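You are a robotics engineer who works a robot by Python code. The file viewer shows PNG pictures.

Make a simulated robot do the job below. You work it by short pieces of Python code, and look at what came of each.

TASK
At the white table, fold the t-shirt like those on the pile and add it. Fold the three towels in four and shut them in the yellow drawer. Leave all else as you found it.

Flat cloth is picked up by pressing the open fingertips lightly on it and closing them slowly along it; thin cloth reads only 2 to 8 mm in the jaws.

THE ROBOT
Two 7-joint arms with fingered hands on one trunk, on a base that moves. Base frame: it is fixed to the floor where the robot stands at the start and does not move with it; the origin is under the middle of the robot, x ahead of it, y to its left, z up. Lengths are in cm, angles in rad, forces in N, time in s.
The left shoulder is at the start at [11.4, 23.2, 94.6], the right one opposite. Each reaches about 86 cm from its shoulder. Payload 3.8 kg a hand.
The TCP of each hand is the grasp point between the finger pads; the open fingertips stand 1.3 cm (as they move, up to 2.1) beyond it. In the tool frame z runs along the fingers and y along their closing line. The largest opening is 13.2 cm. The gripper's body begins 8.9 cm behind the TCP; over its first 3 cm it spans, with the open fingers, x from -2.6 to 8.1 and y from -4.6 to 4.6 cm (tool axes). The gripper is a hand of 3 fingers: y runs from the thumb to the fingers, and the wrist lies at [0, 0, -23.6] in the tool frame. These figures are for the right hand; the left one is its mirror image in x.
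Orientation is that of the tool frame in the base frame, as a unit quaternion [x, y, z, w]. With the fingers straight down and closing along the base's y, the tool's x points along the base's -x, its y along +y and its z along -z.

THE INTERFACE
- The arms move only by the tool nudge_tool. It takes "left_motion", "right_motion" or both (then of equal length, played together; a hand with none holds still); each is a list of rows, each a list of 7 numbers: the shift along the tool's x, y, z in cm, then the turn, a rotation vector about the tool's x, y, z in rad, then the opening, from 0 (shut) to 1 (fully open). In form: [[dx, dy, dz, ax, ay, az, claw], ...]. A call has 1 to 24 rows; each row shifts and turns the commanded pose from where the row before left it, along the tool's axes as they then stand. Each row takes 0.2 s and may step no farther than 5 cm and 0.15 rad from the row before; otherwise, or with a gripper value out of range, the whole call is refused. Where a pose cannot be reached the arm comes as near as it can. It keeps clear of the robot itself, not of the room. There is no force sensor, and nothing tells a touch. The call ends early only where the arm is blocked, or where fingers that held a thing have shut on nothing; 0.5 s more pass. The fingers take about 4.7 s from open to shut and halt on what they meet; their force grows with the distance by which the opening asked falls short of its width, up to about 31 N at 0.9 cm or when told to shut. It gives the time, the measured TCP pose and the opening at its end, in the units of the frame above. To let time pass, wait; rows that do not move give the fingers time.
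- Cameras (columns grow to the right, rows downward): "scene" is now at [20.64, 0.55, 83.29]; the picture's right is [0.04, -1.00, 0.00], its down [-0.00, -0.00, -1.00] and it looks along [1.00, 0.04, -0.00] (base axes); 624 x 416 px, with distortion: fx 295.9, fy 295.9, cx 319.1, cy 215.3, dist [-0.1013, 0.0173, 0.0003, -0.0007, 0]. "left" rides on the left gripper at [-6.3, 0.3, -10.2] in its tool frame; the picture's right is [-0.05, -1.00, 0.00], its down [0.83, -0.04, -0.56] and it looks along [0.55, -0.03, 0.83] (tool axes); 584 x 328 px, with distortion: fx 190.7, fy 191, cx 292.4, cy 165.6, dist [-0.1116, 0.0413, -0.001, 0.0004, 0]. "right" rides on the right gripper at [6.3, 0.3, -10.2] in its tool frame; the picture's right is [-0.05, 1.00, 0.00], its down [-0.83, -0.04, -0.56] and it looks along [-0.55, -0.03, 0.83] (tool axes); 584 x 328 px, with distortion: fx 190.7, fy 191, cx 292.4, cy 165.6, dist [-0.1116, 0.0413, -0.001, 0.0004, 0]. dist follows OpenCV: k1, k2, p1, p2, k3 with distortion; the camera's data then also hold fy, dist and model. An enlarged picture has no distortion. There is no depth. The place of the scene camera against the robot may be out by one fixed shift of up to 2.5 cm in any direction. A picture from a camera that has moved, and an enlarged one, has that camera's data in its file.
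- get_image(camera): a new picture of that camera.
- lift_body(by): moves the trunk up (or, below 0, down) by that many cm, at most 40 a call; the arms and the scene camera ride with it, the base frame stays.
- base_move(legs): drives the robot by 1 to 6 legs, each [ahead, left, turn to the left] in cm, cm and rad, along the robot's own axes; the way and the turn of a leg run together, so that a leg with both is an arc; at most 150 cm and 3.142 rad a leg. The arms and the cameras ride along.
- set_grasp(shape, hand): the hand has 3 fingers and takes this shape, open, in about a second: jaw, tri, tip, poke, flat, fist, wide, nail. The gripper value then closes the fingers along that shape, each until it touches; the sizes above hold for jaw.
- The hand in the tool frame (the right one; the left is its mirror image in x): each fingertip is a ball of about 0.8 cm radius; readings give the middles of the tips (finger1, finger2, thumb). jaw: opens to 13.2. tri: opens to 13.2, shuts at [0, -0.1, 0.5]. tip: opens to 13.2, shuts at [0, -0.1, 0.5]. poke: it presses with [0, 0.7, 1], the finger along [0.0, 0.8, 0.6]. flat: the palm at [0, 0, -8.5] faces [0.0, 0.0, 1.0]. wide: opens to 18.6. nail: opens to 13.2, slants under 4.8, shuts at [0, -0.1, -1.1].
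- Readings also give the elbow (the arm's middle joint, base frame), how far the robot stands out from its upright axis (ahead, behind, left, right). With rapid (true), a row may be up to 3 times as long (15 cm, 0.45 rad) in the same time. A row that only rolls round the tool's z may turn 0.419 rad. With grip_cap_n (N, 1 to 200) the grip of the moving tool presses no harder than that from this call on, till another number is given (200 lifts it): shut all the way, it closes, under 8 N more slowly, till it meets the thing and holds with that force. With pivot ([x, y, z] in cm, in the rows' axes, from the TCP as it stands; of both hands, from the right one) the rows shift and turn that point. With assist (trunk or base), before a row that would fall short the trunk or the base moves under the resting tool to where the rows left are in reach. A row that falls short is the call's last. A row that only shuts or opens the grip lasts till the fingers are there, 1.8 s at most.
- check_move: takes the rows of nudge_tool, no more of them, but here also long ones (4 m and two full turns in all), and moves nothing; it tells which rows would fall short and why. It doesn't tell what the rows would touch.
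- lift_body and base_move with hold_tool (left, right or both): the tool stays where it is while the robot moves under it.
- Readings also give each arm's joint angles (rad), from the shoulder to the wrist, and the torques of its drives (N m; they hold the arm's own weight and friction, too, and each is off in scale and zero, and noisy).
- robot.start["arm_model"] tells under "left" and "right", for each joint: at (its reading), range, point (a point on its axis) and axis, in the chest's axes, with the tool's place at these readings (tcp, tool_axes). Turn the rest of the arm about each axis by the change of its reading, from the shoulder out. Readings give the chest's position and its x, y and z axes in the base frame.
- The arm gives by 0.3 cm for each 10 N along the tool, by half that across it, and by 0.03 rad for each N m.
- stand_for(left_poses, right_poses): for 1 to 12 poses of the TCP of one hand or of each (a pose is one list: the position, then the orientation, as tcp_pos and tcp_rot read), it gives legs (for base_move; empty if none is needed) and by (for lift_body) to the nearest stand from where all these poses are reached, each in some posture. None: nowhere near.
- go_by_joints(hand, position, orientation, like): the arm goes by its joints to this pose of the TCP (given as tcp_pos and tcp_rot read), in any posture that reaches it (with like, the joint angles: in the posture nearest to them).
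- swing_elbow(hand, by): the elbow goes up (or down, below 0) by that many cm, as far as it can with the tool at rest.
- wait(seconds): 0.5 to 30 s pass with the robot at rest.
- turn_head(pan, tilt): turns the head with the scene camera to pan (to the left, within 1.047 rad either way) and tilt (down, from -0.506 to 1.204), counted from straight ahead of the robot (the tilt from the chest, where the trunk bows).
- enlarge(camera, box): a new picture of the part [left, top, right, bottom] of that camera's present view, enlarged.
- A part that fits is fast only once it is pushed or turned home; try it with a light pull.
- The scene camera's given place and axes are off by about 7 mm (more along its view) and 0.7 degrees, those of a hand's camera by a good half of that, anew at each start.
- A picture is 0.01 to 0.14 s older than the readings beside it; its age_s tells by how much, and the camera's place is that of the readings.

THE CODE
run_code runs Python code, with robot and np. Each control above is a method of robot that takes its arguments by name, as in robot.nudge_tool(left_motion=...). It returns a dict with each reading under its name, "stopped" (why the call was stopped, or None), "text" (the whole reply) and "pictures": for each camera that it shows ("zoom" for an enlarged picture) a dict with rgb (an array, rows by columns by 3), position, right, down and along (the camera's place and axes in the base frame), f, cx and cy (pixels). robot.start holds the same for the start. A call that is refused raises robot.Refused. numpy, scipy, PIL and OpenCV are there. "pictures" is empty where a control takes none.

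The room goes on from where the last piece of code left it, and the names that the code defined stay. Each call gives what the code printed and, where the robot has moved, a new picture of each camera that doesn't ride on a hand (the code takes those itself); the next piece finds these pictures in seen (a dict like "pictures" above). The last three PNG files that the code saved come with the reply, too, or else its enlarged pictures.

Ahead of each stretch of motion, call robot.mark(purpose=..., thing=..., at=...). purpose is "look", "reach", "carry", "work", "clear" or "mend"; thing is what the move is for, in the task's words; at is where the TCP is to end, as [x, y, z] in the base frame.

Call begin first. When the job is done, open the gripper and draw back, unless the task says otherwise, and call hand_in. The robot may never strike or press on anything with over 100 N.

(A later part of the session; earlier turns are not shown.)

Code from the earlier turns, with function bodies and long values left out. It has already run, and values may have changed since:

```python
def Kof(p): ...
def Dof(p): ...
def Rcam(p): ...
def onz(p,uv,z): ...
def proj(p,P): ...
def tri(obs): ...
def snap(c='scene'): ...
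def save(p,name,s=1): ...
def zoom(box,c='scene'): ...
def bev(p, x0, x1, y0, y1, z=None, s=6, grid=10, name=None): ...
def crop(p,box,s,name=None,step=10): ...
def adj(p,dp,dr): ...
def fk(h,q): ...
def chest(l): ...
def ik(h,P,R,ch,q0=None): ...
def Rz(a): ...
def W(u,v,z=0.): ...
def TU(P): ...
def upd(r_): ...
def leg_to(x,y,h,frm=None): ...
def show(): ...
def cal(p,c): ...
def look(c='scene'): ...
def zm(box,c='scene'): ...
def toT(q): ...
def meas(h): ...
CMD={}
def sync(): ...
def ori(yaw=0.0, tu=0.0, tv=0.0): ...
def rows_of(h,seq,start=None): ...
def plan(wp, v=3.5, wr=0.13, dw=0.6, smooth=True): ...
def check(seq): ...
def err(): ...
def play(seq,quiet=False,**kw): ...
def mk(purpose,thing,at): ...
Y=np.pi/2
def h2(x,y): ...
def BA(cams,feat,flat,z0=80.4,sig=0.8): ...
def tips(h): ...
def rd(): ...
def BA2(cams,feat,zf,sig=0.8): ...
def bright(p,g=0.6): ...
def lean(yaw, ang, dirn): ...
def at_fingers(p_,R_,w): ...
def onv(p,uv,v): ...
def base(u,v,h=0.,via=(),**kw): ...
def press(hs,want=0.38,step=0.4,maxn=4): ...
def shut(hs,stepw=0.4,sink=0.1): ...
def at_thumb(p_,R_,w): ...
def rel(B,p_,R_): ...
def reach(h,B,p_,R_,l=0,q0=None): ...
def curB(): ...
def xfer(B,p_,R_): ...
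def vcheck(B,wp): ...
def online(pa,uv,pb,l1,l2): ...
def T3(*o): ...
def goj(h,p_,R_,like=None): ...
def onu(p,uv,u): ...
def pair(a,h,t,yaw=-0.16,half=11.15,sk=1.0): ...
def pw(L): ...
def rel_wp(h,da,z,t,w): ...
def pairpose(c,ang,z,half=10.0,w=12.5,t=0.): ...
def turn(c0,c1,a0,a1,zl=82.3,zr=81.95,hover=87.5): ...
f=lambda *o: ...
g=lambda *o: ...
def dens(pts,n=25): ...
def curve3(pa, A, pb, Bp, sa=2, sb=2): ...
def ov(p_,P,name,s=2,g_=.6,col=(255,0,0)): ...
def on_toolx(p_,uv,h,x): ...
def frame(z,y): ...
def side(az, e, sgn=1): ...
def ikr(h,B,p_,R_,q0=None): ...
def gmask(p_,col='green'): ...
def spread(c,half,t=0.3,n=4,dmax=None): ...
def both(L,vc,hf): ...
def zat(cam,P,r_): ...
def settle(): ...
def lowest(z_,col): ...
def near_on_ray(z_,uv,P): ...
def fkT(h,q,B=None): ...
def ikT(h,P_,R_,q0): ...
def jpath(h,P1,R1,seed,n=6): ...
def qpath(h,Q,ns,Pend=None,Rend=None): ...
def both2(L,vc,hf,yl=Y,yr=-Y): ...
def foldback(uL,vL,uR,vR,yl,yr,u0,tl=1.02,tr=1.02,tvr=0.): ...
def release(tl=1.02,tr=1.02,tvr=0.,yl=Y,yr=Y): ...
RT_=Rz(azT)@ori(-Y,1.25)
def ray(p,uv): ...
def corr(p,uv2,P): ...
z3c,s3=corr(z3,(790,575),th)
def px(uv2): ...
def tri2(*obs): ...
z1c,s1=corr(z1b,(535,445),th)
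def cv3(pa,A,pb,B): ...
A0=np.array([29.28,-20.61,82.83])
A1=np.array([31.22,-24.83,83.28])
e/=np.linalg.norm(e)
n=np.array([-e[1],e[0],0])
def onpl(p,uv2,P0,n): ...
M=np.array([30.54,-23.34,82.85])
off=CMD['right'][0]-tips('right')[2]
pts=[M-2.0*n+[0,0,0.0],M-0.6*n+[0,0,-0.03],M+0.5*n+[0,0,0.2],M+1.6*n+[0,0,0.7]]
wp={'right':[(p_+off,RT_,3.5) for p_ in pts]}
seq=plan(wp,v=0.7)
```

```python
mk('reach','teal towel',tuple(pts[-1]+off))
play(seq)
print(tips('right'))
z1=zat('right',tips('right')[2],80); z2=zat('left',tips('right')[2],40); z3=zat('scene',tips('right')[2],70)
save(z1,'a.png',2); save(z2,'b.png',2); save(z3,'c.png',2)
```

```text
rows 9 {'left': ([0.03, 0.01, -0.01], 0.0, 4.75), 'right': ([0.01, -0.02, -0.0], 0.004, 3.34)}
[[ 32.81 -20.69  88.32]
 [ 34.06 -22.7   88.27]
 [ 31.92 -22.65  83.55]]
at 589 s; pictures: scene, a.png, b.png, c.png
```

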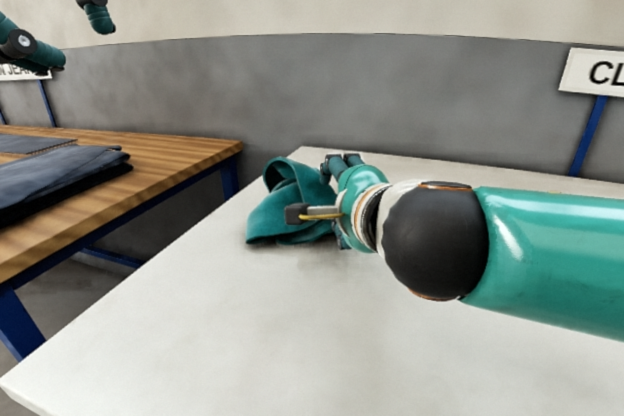

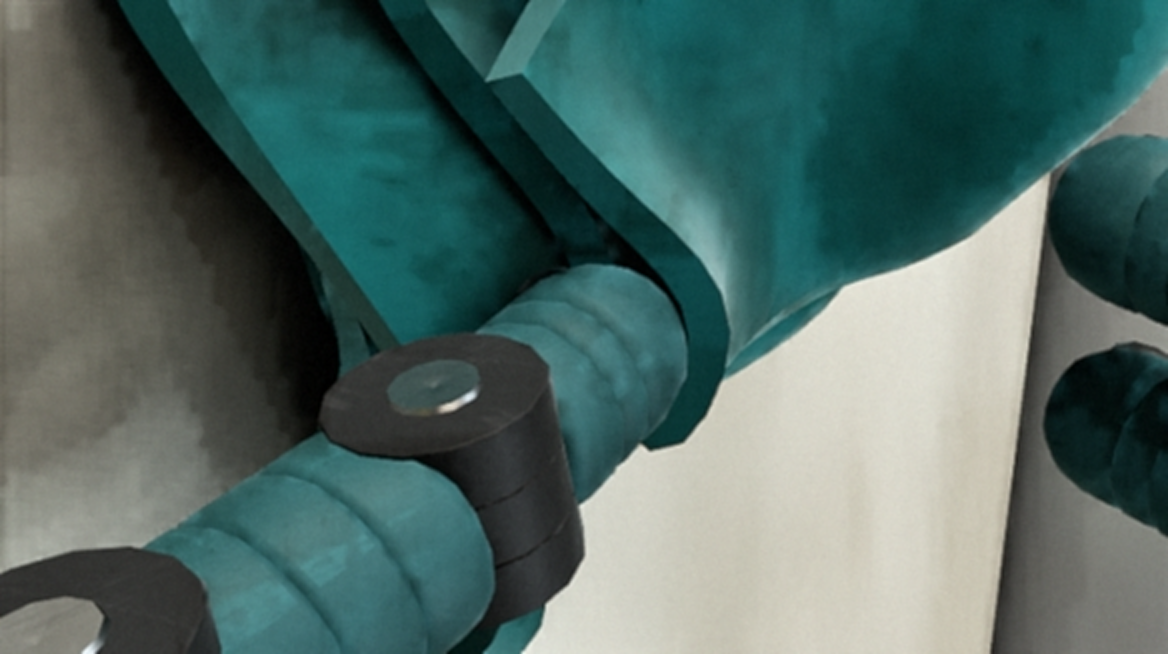

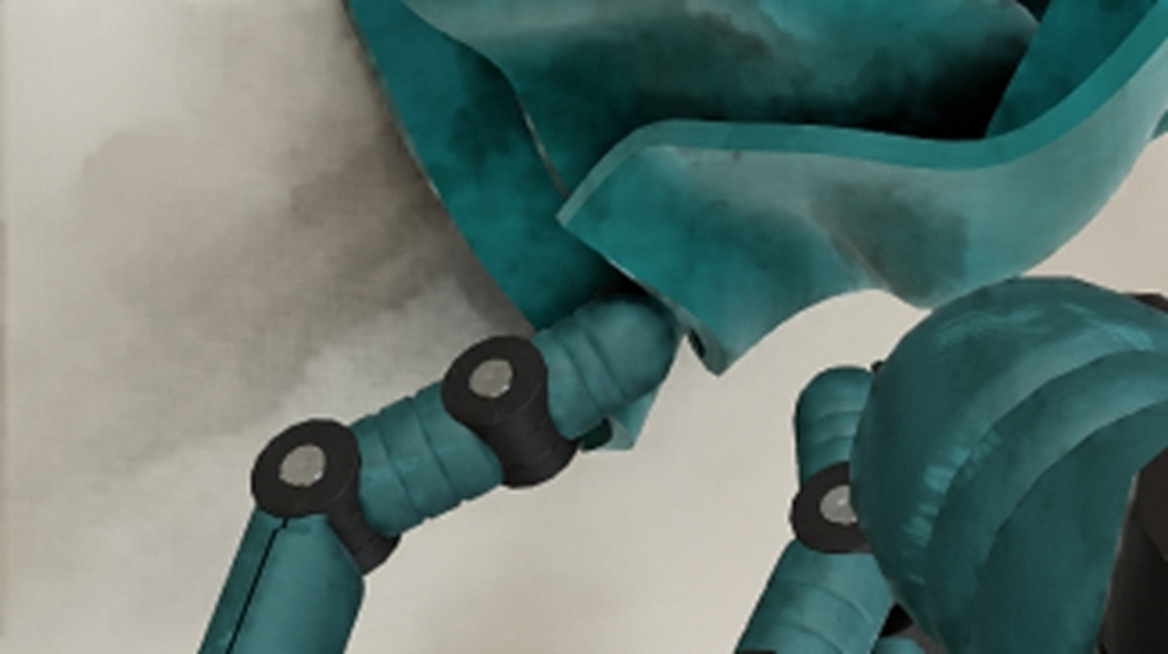

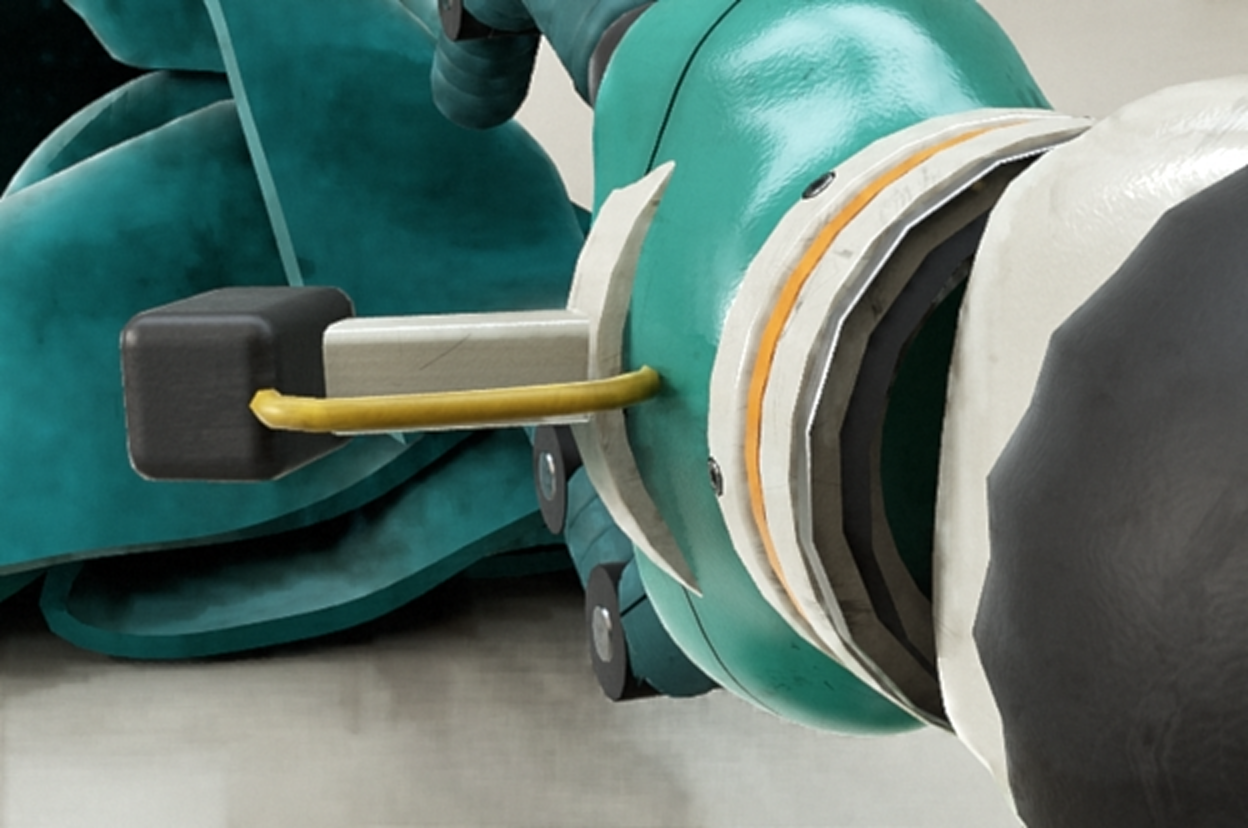

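```python
th=tips('right')[2]
z1c,s1=corr(z1,(592,362),th); z2c,s2=corr(z2,(625,347),th); print(s1,s2)
z3c=dict(z3); z3c['position']=np.array(z3['position'])+s3
print('corner top',tri2((z1c,(523,75)),(z2c,(563,226))))
print('corner bot',tri2((z1c,(487,80)),(z2c,(557,216)),(z3c,(405,445))))
print('fold end',tri2((z1c,(685,443)),(z2c,(720,375))))
za=zat('right',th+[0,2,1],130); zb=zat('left',th+[3,5,1],90)
save(za,'a.png',2); save(zb,'b.png',2)
```

```text
[0.07 0.26 0.08] [-0.57 -0.15 -0.28]
corner top (array([ 30.55, -20.17,  83.32]), [0.06, 0.06])
corner bot (array([ 30.71, -20.28,  82.8 ]), [0.12, 0.02, 0.1])
fold end (array([ 33.84, -23.58,  83.73]), [0.0, 0.0])
at 589 s; pictures: a.png, b.png
```

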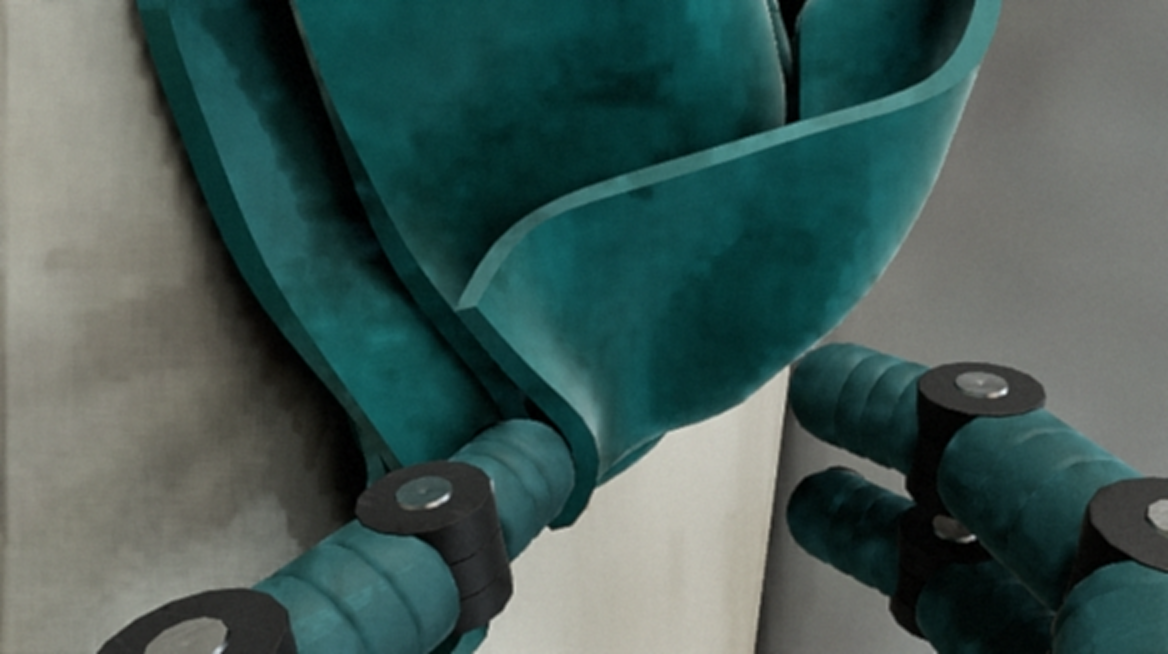

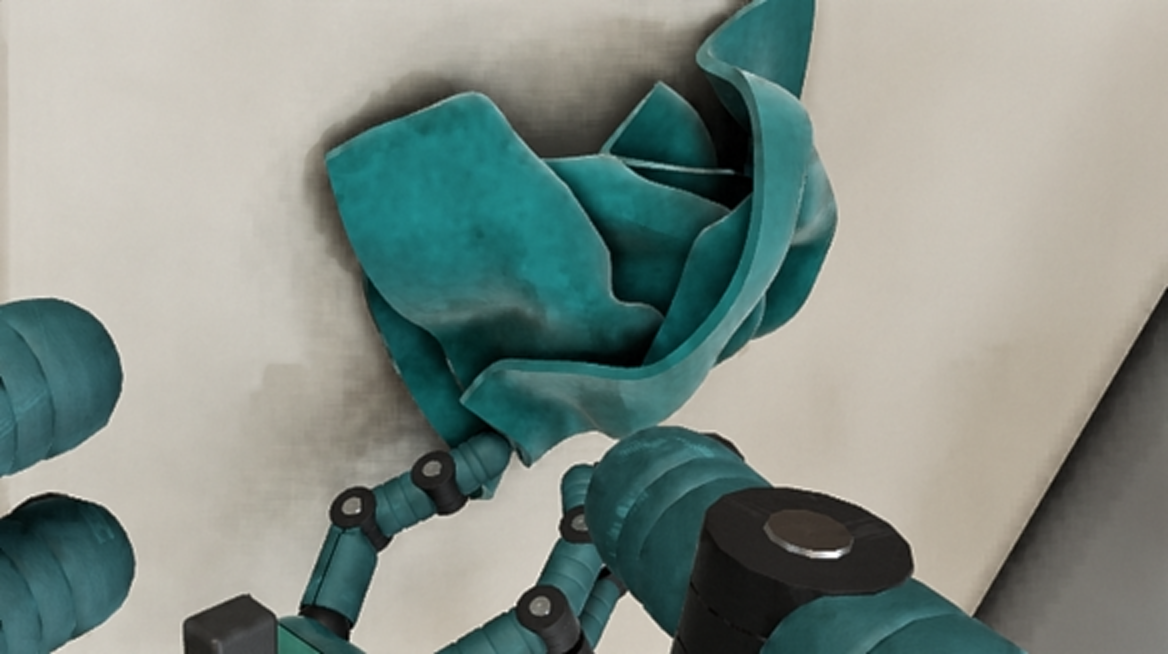

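```python
zb=zat('left',(38,-13,85),100); zs=zat('scene',(36,-14,86),80); za=zat('right',(36,-14,86),130)
save(zb,'a.png',2); save(zs,'b.png',2); save(za,'c.png',2)
```

```text
at 589 s; pictures: a.png, b.png, c.png
```

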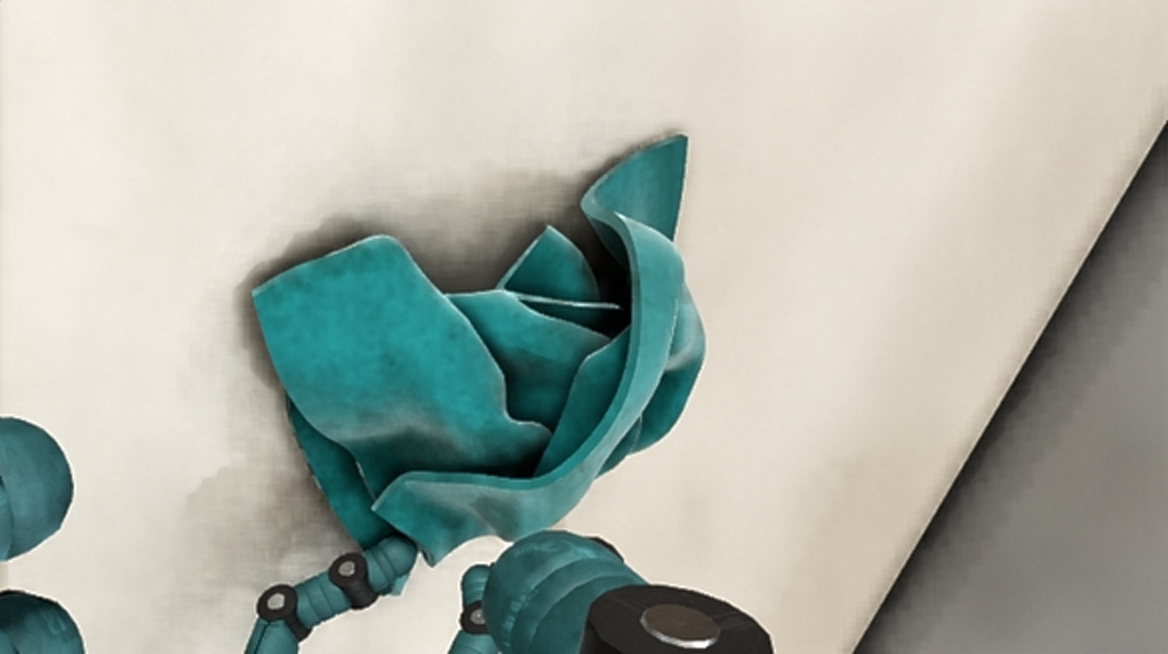

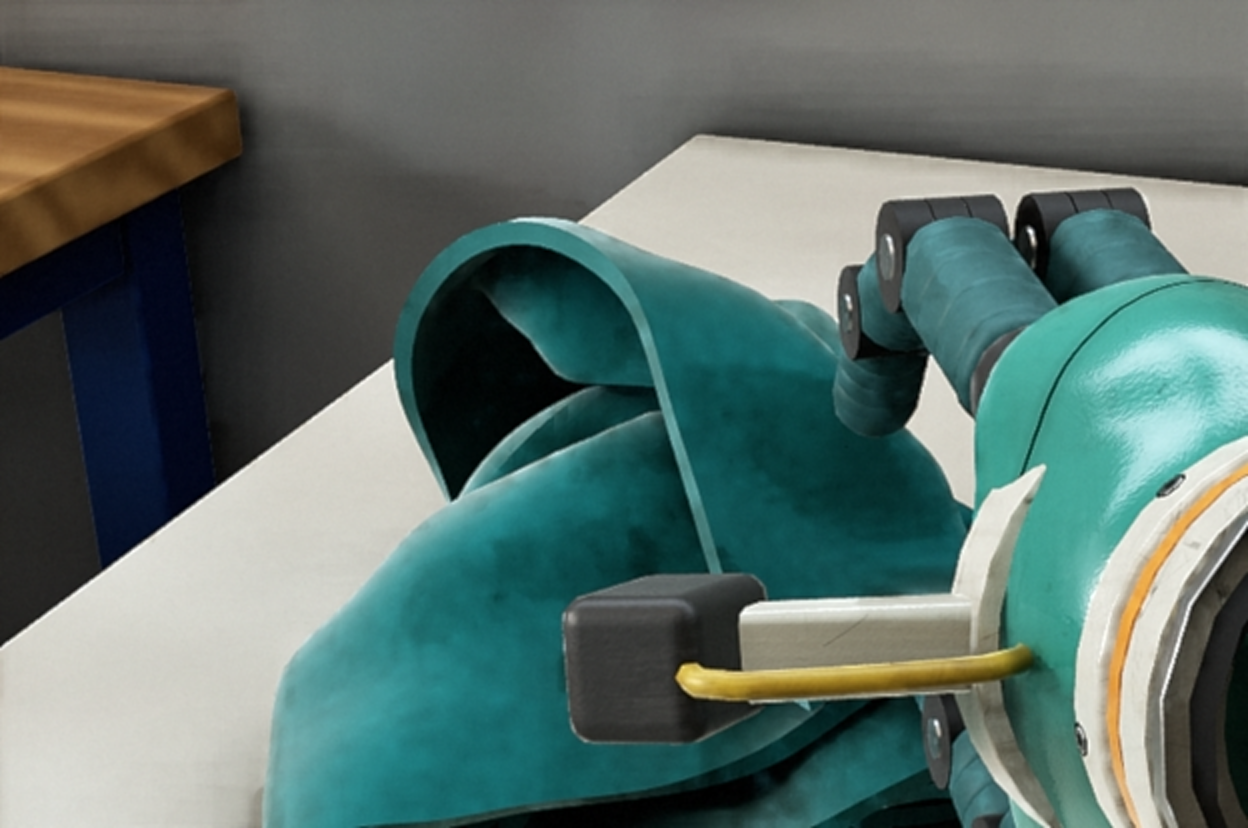

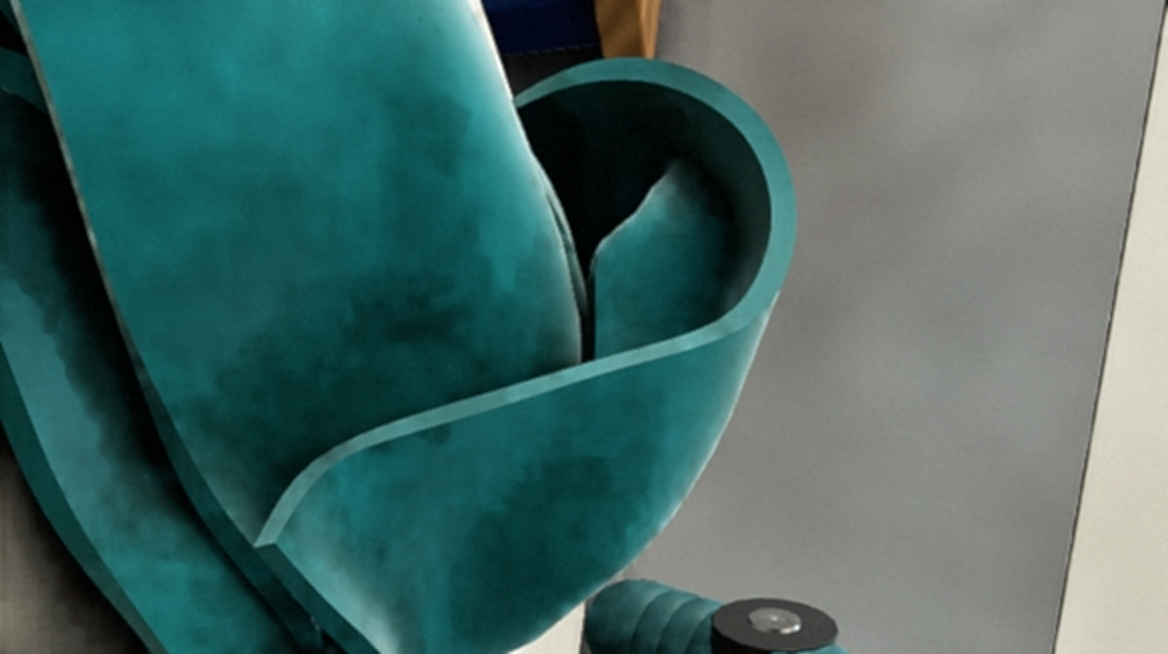

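```python
def sh(p,s):
    q=dict(p); q['position']=np.array(p['position'])+s; return q
zbc,zsc,zac=sh(zb,s2),sh(zs,s3),sh(za,s1)
Lb=[(375,510),(388,490),(405,475),(435,473),(470,478),(505,482),(540,482),(570,468),(590,450),(625,390),(637,320),(630,245),(590,205)]
o=cv3(zac,[(262,545),(290,500),(325,465),(400,425),(500,395),(600,365),(700,335),(760,290),(785,215),(740,110)],zbc,Lb)
Pe=np.array([t[0] for t in o]); print(np.round(np.cumsum(np.r_[0,np.linalg.norm(np.diff(Pe,axis=0),axis=1)]),1))
print('2nd crest',tri2((zbc,(530,422)),(zsc,(640,418))),tri2((zbc,(530,422)),(zac,(580,330))))
print('2nd front edge')
_=cv3(zac,[(255,550),(200,490),(160,410),(130,340),(90,240)],zbc,[(375,505),(358,465),(340,442),(300,415),(275,370),(252,292)])
```

```text
(262, 545) (array([ 33.15, -19.9 ,  81.47]), [0.0, 0.0])
(290, 500) (array([ 30.3 , -19.62,  83.7 ]), [0.0, 0.0])
(325, 465) (array([ 32.12, -18.69,  83.16]), [0.0, 0.0])
(400, 425) (array([ 32.27, -17.98,  84.32]), [0.01, 0.01])
(500, 395) (array([ 32.7 , -17.36,  85.78]), [0.0, 0.0])
(600, 365) (array([ 33.09, -16.75,  87.22]), [0.0, 0.0])
(700, 335) (array([ 33.63, -16.08,  88.62]), [0.0, 0.0])
(760, 290) (array([ 35.34, -14.65,  89.38]), [0.0, 0.0])
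(785, 215) (array([ 32.11, -15.18,  89.62]), [0.0, 0.0])
(740, 110) (array([ 30.29, -15.01,  88.98]), [0.01, 0.01])
[ 0.   3.6  5.7  7.1  8.8 10.4 12.  14.4 17.6 19.6]
2nd crest (array([ 35.27, -15.26,  86.03]), [0.04, 0.04]) (array([ 35.19, -15.24,  86.23]), [0.14, 0.14])
2nd front edge
(255, 550) (array([ 30.88, -20.23,  82.77]), [0.06, 0.06])
(200, 490) (array([ 30.68, -19.48,  81.94]), [0.0, 0.0])
(160, 410) (array([ 30.18, -18.5 ,  81.55]), [0.0, 0.0])
(130, 340) (array([ 29.6 , -17.77,  81.46]), [0.0, 0.0])
(90, 240) (array([ 28.67, -16.96,  81.59]), [0.01, 0.01])
at 589 s; pictures: none, as the robot has not moved
```

```python
Ls=[(720,572),(705,520),(690,470),(672,405),(655,350),(635,300),(600,260),(560,235),(520,228),(470,245),(430,280),(405,350)]
o=cv3(zsc,Ls,zbc,Lb)
Pe=np.array([t[0] for t in o]); print(np.round(np.cumsum(np.r_[0,np.linalg.norm(np.diff(Pe,axis=0),axis=1)]),1))
La=[(262,545),(290,500),(325,465),(400,425),(500,395),(600,365),(700,335),(760,290),(785,215),(740,110),(640,68),(520,100)]
o=cv3(zsc,Ls,zac,La)
```

```text
(720, 572) (array([ 32.42, -17.96,  84.39]), [0.01, 0.01])
(705, 520) (array([ 32.69, -17.58,  85.31]), [0.0, 0.0])
(690, 470) (array([ 32.91, -17.22,  86.19]), [0.0, 0.0])
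(672, 405) (array([ 33.26, -16.76,  87.31]), [0.0, 0.0])
(655, 350) (array([ 33.58, -16.31,  88.22]), [0.01, 0.01])
(635, 300) (array([ 33.94, -15.81,  89.03]), [0.0, 0.0])
(600, 260) (array([ 34.04, -15.09,  89.7 ]), [0.0, 0.0])
(560, 235) (array([ 33.33, -14.61,  90.35]), [0.0, 0.0])
(520, 228) (array([ 32.02, -14.42,  90.86]), [0.0, 0.0])
(470, 245) (array([ 30.63, -14.1 ,  90.94]), [0.0, 0.0])
(430, 280) (array([ 29.45, -13.9 ,  90.68]), [0.0, 0.0])
(405, 350) (array([ 28.25, -13.95,  89.85]), [0.0, 0.0])
[ 0.   1.   2.   3.3  4.3  5.3  6.3  7.4  8.8 10.3 11.5 12.9]
(720, 572) (array([ 33.33, -17.64,  83.91]), [0.01, 0.01])
(705, 520) (array([ 33.74, -17.2 ,  84.78]), [0.01, 0.01])
(690, 470) (array([ 33.79, -16.89,  85.78]), [0.0, 0.0])
(672, 405) (array([ 34.51, -16.27,  86.76]), [0.0, 0.0])
(655, 350) (array([ 34.76, -15.86,  87.75]), [0.0, 0.0])
(635, 300) (array([ 34.78, -15.46,  88.71]), [0.0, 0.0])
(600, 260) (array([ 34.82, -14.76,  89.41]), [0.0, 0.0])
(560, 235) (array([ 35.62, -13.6 ,  89.54]), [0.01, 0.01])
(520, 228) (array([ 36.32, -12.44,  89.35]), [0.01, 0.01])
(470, 245) (array([ 36.74, -11.09,  88.72]), [0.01, 0.01])
(430, 280) (array([37.83, -9.57, 87.45]), [0.01, 0.01])
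(405, 350) (array([39.58, -7.92, 85.06]), [0.0, 0.0])
at 589 s; pictures: none, as the robot has not moved
```

```python
p0=CMD['right'][0].copy()
mk('mend','teal towel',tuple(p0-4.5*n))
play(plan({'right':[(p0-1.0*n+[0,0,-0.15],RT_,3.5),(p0-4.5*n+[0,0,0.0],RT_,3.5)]},v=1.2))
th=tips('right')[2]; print(th)
z1=zat('right',(30.5,-21.5,83.5),70); z2=zat('left',(30.5,-21.5,83.5),40); z3=zat('scene',(30.5,-21,83.5),60)
save(z1,'a.png',2); save(z2,'b.png',2); save(z3,'c.png',2)
```

```text
rows 4 {'left': ([0.01, 0.01, 0.02], 0.002, 4.75), 'right': ([-0.04, -0.02, -0.06], 0.005, 3.34)}
[ 27.78 -24.54  83.49]
at 591 s; pictures: scene, a.png, b.png, c.png
```

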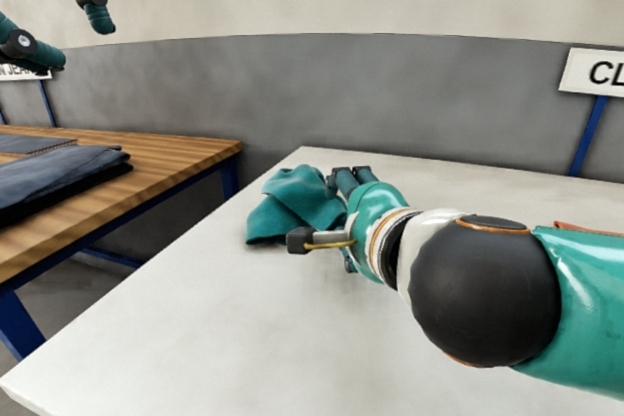

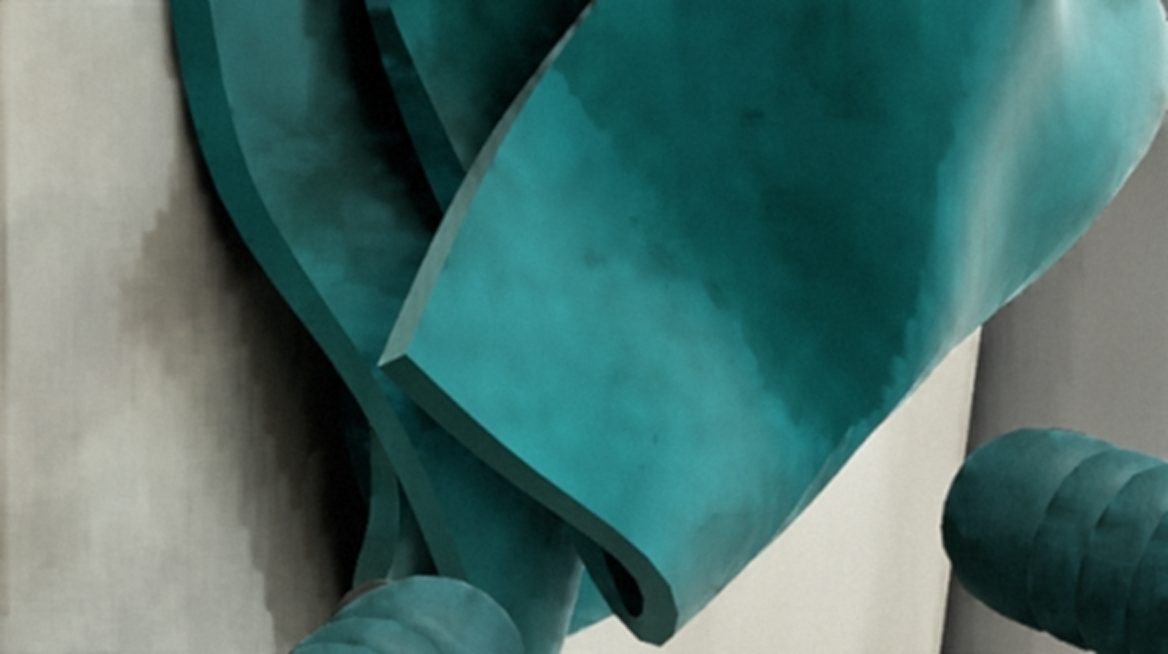

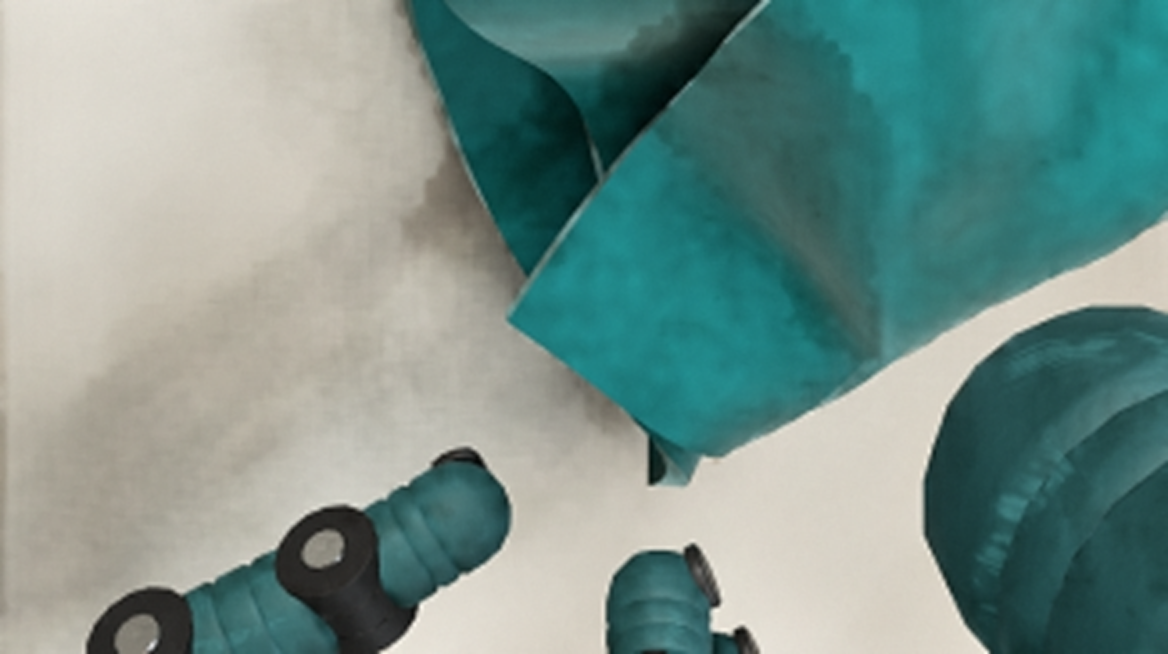

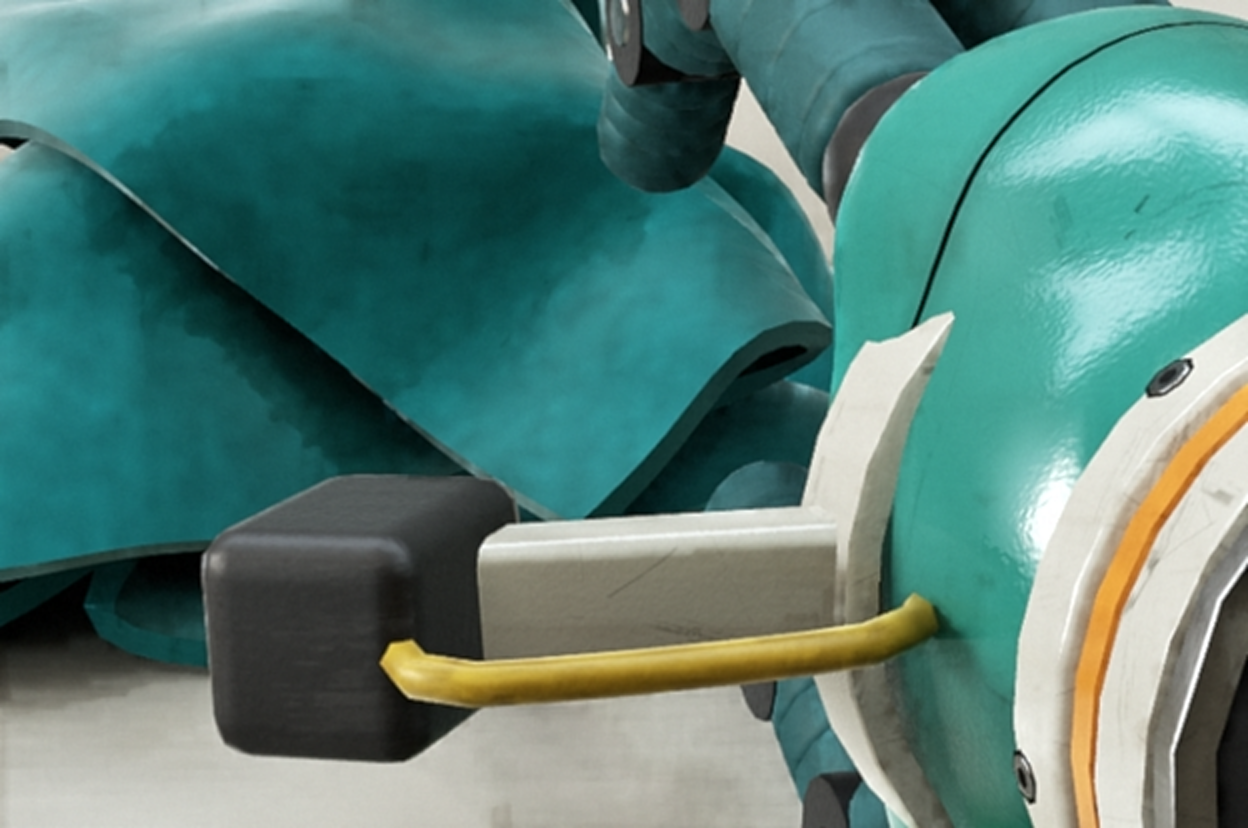

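```python
z1c=sh(z1,s1); z2c,s2=corr(z2,(457,513),th); z3c=sh(z3,s3); print(s2)
z1c,s1=corr(z1,(420,680),th); print(s1)
C=tri2((z1c,(405,355)),(z2c,(510,321))); print('corner top',C)
print('fold end',tri2((z1c,(672,635)),(z2c,(700,458)),(z3c,(830,325))))
print('flap edge'); _=cv3(z1c,[(470,415),(540,475),(600,518),(645,560)],z3c,[(560,535),(600,505),(660,440),(720,365),(770,325)])
print('flap edge L'); _=cv3(z1c,[(470,415),(540,475),(600,518),(645,560)],z2c,[(510,321),(570,365),(630,410),(700,458)])
print('side edge'); _=cv3(z3c,[(500,490),(400,410),(300,330),(200,250),(100,170)],z2c,[(510,321),(560,240),(610,170),(690,85),(770,0)])
print('3rd edge'); _=cv3(z1c,[(210,0),(230,130),(270,225),(350,335),(410,440),(460,560)],z2c,[(410,0),(450,130),(490,215),(527,275),(600,370),(650,435)])
print('2nd edge'); _=cv3(z1c,[(390,5),(425,90),(465,170)],z2c,[(445,5),(500,50),(555,80),(585,120),(603,175)])
```

```text
[-0.51 -0.15 -0.15]
[0.06 0.22 0.07]
corner top (array([ 29.03, -21.73,  82.34]), [0.0, 0.0])
fold end (array([ 32.14, -24.18,  84.03]), [0.14, 0.09, 0.14])
flap edge
(470, 415) (array([ 30.58, -22.06,  82.25]), [0.0, 0.0])
(540, 475) (array([ 30.69, -22.59,  83.03]), [0.0, 0.0])
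(600, 518) (array([ 31.32, -22.93,  83.48]), [0.0, 0.0])
(645, 560) (array([ 32.6 , -23.3 ,  83.54]), [0.0, 0.0])
flap edge L
(470, 415) (array([ 29.59, -22.16,  82.76]), [0.01, 0.01])
(540, 475) (array([ 30.2 , -22.61,  83.25]), [0.01, 0.01])
(600, 518) (array([ 30.69, -22.95,  83.74]), [0.0, 0.0])
(645, 560) (array([ 31.19, -23.31,  84.07]), [0.0, 0.0])
side edge
(500, 490) (array([ 30.98, -20.04,  81.33]), [0.05, 0.05])
(400, 410) (array([ 30.18, -18.84,  82.81]), [0.02, 0.02])
(300, 330) (array([ 29.21, -17.79,  84.36]), [0.0, 0.0])
(200, 250) (array([ 27.76, -17.05,  86.12]), [0.0, 0.0])
(100, 170) (array([ 26.51, -16.33,  87.68]), [0.0, 0.0])
3rd edge
(210, 0) (array([ 28.5 , -18.8 ,  80.35]), [0.0, 0.0])
(230, 130) (array([ 28.95, -19.8 ,  80.33]), [0.0, 0.0])
(270, 225) (array([ 29.28, -20.58,  80.63]), [0.0, 0.0])
(350, 335) (array([ 29.73, -21.48,  81.32]), [0.0, 0.0])
(410, 440) (array([ 30.35, -22.38,  81.72]), [0.01, 0.01])
(460, 560) (array([ 31.17, -23.53,  81.98]), [0.01, 0.01])
2nd edge
(390, 5) (array([ 30.1 , -18.23,  81.2 ]), [0.0, 0.0])
(425, 90) (array([ 30.56, -18.88,  81.39]), [0.01, 0.01])
(465, 170) (array([ 30.73, -19.6 ,  81.84]), [0.01, 0.01])
at 591 s; pictures: none, as the robot has not moved
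```

```python
pr=look('right')
Pm,Rm=meas('right')[:2]
def toolpt(p,uv2,x):
    # undistorted zoom only
    d=ray(p,px(uv2)); c=np.array(p['position']); t=(x-(c-Pm)@Rm[:,0])/(d@Rm[:,0]); return Rm.T@(c+t*d-Pm)
zk=zat('right',th-3*Rm[:,2]-1.5*Rm[:,1],130); save(zk,'a.png',2)
```

```text
at 591 s; pictures: a.png
```

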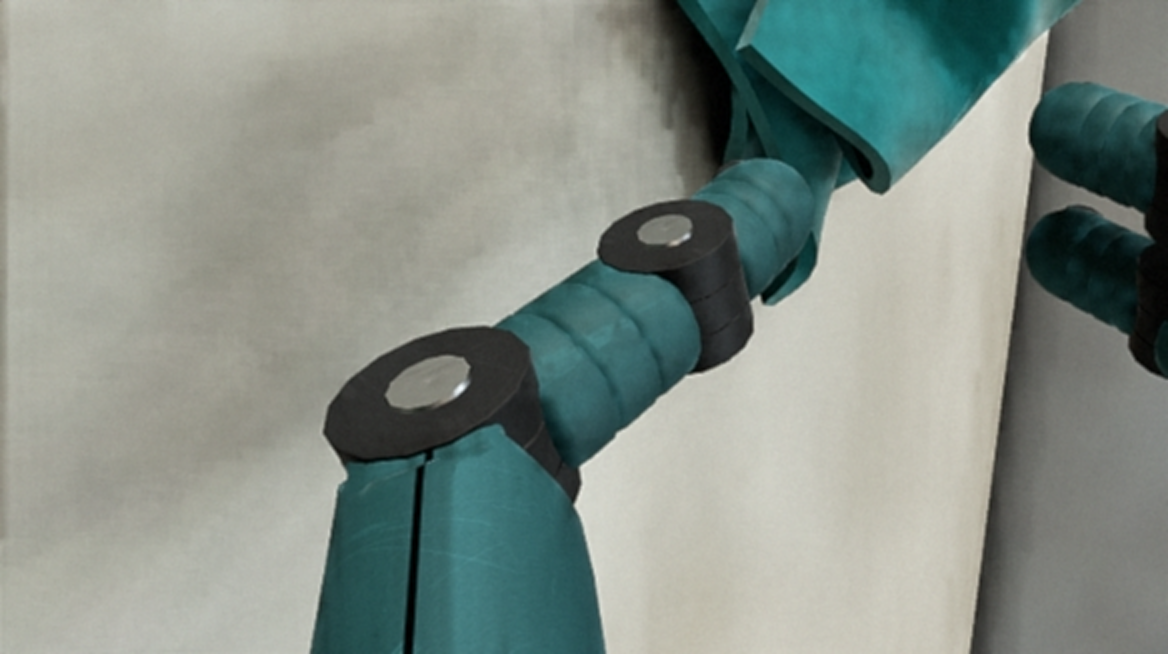

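```python
K=[toolpt(zk,(665,230),1.0),toolpt(zk,(428,382),1.1)]; tipT=Rm.T@(th-Pm); print(K,tipT)
for t in (1.25,1.1,1.0):
    R_=ori(-Y,t); print(t,[round(float((R_@np.array([0,k[1],k[2]]))[2]-(R_@tipT)[2]),2) for k in K])
RT2=Rz(0.7)@ori(-Y,1.05)
nn=np.array([np.cos(0.75),np.sin(0.75),0]); E=np.array([29.85,-22.35,82.0])
def tcp_for(p_,R_): return p_-R_@tipT
pts=[E-2.0*nn+[0,0,0.1],E-0.6*nn+[0,0,-0.05],E+0.7*nn+[0,0,0.1]]
seq=plan({'right':[(tcp_for(p_,RT2),RT2,3.5) for p_ in pts]},v=0.7,wr=0.07); print(len(seq['right'])); check(seq)
```

```text
[array([ 1.  , -3.29, -2.13]), array([ 1.1 , -4.88, -4.88])] [-0.1  -2.59  0.37]
1.25 [0.13, -0.51]
1.1 [0.51, 0.34]
1.0 [0.76, 0.91]
8
check: every row is in reach
right fingertips at the last pose, as now bent (base frame): [[96.6, 9.4, 86.5], [98.1, 7.5, 86.4], [95.2, 6.9, 82.1]]
at 591 s; pictures: scene
```

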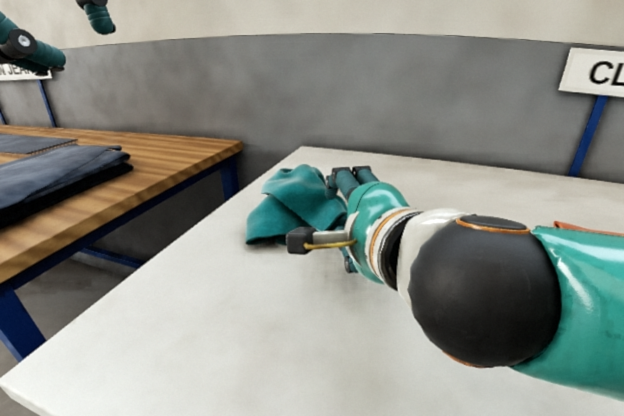

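```python
RT2=Rz(0.65)@ori(-Y,1.15)
seq=plan({'right':[(tcp_for(p_,RT2),RT2,3.5) for p_ in pts]},v=0.7,wr=0.07)
mk('reach','teal towel',tuple(tcp_for(pts[-1],RT2)))
play(seq)
th=tips('right')[2]; print(th)
z1=zat('right',th+[1,1,1],80); z2=zat('left',th+[1,1,1],40)
save(z1,'a.png',2); save(z2,'b.png',2)
```

```text
rows 7 {'left': ([0.02, 0.0, 0.01], 0.002, 4.75), 'right': ([0.0, 0.0, 0.03], 0.004, 3.34)}
[ 30.37 -21.88  82.13]
at 592 s; pictures: scene, a.png, b.png
```

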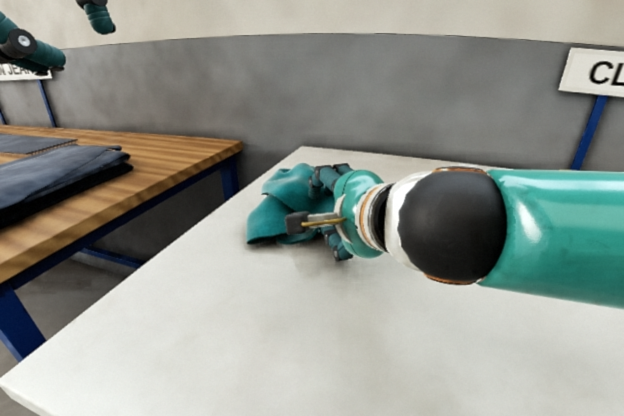

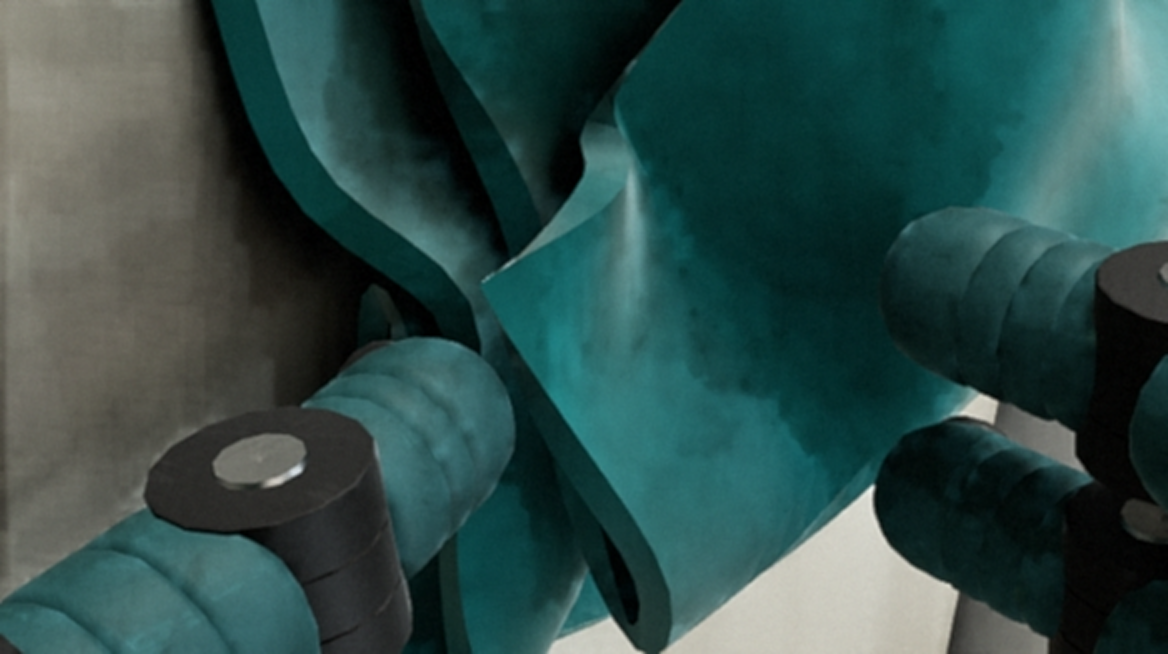

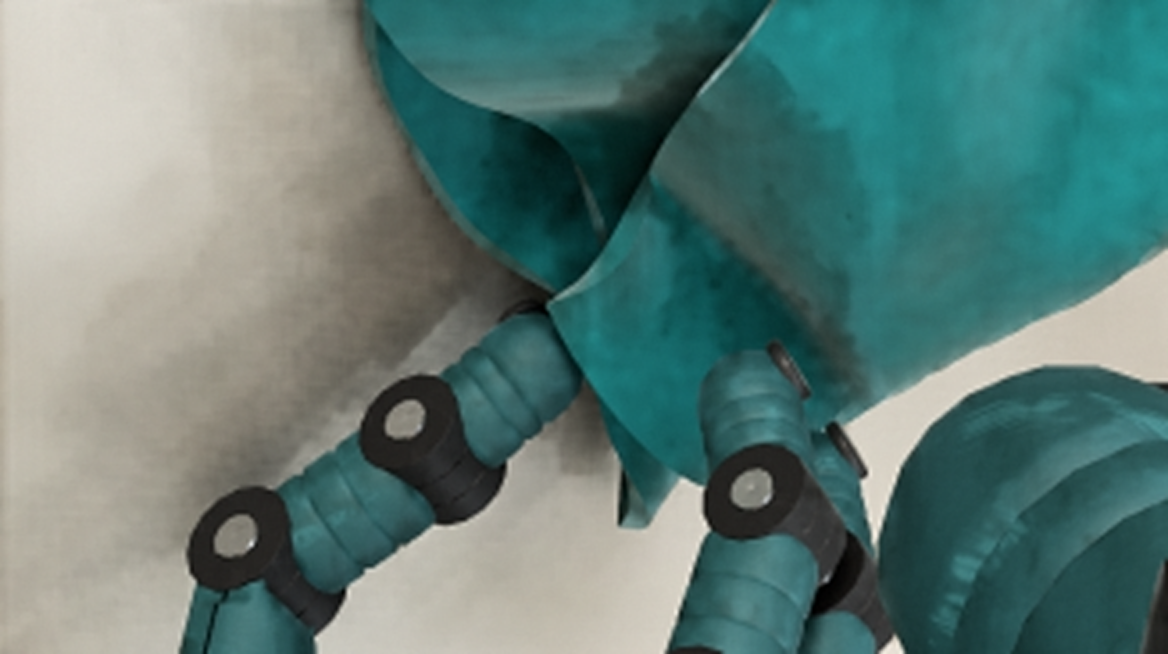

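```python
z1c,s1=corr(z1,(415,437),th); z2c,s2=corr(z2,(535,366),th); print(s1,s2)
print('corner',tri2((z1c,(483,282)),(z2c,(548,305))))
print('flap edge'); _=cv3(z1c,[(520,350),(570,430),(620,505),(660,580)],z2c,[(548,305),(580,365),(620,425),(670,470),(700,485)])
print('side edge'); _=cv3(z1c,[(540,250),(600,200),(622,160),(615,100),(680,0)],z2c,[(548,305),(595,272),(630,210),(665,140),(720,70),(770,0)])
print('3rd edge'); _=cv3(z1c,[(260,30),(300,130),(360,195),(430,255),(470,310)],z2c,[(365,0),(385,90),(430,180),(480,240),(545,290),(600,390)])
print('2nd edge'); _=cv3(z1c,[(450,60),(500,140),(535,215)],z2c,[(378,25),(440,90),(510,115),(570,155),(605,235)])
```

```text
[0.06 0.3  0.08] [-0.55 -0.14 -0.23]
corner (array([ 30.17, -20.35,  82.61]), [0.02, 0.02])
flap edge
(520, 350) (array([ 30.41, -20.89,  83.02]), [0.0, 0.0])
(570, 430) (array([ 30.73, -21.51,  83.53]), [0.0, 0.0])
(620, 505) (array([ 31.13, -22.1 ,  84.01]), [0.0, 0.0])
(660, 580) (array([ 31.79, -22.75,  84.3 ]), [0.01, 0.01])
side edge
(540, 250) (array([ 30.86, -19.85,  82.72]), [0.03, 0.03])
(600, 200) (array([ 30.37, -19.38,  83.46]), [0.07, 0.07])
(622, 160) (array([ 30.22, -19.07,  83.72]), [0.01, 0.01])
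(615, 100) (array([ 31.31, -18.22,  82.97]), [0.0, 0.0])
(680, 0) (array([ 31.2 , -17.23,  83.49]), [0.0, 0.0])
3rd edge
(260, 30) (array([ 28.7 , -18.71,  80.85]), [0.01, 0.01])
(300, 130) (array([ 29.23, -19.39,  81.02]), [0.01, 0.01])
(360, 195) (array([ 29.62, -19.83,  81.52]), [0.0, 0.0])
(430, 255) (array([ 30.13, -20.19,  82.04]), [0.0, 0.0])
(470, 310) (array([ 30.45, -20.59,  82.37]), [0.01, 0.01])
2nd edge
(450, 60) (array([ 30.66, -18.19,  81.44]), [0.0, 0.0])
(500, 140) (array([ 31.02, -18.82,  81.95]), [0.01, 0.01])
(535, 215) (array([ 31.26, -19.44,  82.34]), [0.05, 0.05])
at 592 s; pictures: none, as the robot has not moved
```

```python
from scipy.spatial.transform import Rotation as Rot
def thumb_tool(w): return np.array([-0.1,-(0.85+w/2),0.37])
def tcp_th(p_,R_,w): return p_-R_@thumb_tool(w)
RB=Rz(0.55)@ori(-Y,0.8)
RBr=RB@Rot.from_rotvec([0,0,-0.25]).as_matrix()
print(RBr)
thB=th+np.array([0.15,-0.1,-0.05])
pB=tcp_th(thB,RBr,2.1)
print('fingers',[np.round(pB+RBr@np.array([sx*1.2,0.8+1.05,0.5]),2) for sx in (1,-1)])
seq=plan({'right':[(tcp_th(thB,RBr,3.2),RBr,3.2),(pB,RBr,2.1)]},v=0.7,wr=0.09,dw=0.4); print(len(seq['right'])); _=check(seq)
```

```text
[[-0.65  0.45  0.61]
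 [ 0.74  0.56  0.37]
 [-0.18  0.7  -0.7 ]]
fingers [array([ 31.42, -18.86,  84.37]), array([ 32.99, -20.62,  84.8 ])]
8
check: every row is in reach
right fingertips at the last pose, as now bent (base frame): [[96.8, 10.1, 84.8], [98.3, 8.3, 85.2], [95.0, 6.4, 81.6]]
at 592 s; pictures: scene
```

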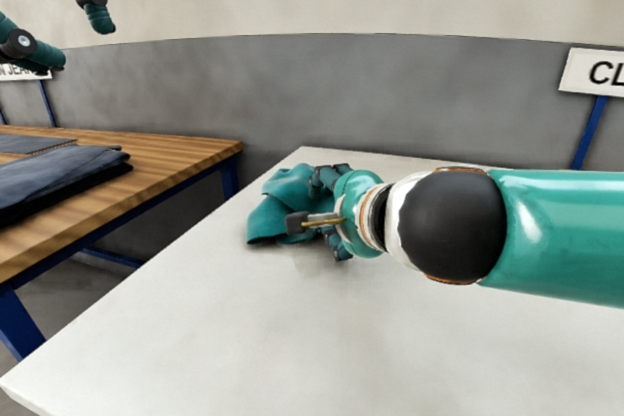

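```python
RBr=Rz(0.35)@ori(-Y,0.8)@Rot.from_rotvec([0,0,-0.2]).as_matrix()
pB=tcp_th(thB,RBr,2.1)
print('fingers',[np.round(pB+RBr@np.array([sx*1.2,0.8+1.05,0.5]),2) for sx in (1,-1)])
seq=plan({'right':[(tcp_th(thB,RBr,3.2),RBr,3.2),(pB,RBr,2.1)]},v=0.7,wr=0.09,dw=0.4)
if 'every row' in str(check(seq)):
    play(seq)
    T3=tips('right'); th=T3[2]; print(T3)
    z1=zat('right',th+[1,1,1],80); z2=zat('left',th+[1,1,1],40); z3=zat('scene',th+[1,1,1],60)
    save(z1,'a.png',2); save(z2,'b.png',2); save(z3,'c.png',2)
```

```text
fingers [array([ 32.15, -19.23,  84.45]), array([ 33.27, -21.33,  84.79])]
check: every row is in reach
right fingertips at the last pose, as now bent (base frame): [[97.5, 9.6, 84.9], [98.6, 7.4, 85.2], [94.9, 6.5, 81.6]]
rows 8 {'left': ([0.02, 0.01, 0.01], 0.002, 4.75), 'right': ([0.0, 0.0, -0.07], 0.004, 1.66)}
[[ 31.54 -19.55  84.02]
 [ 32.78 -21.67  84.46]
 [ 30.77 -21.59  82.81]]
at 595 s; pictures: scene, a.png, b.png, c.png
```

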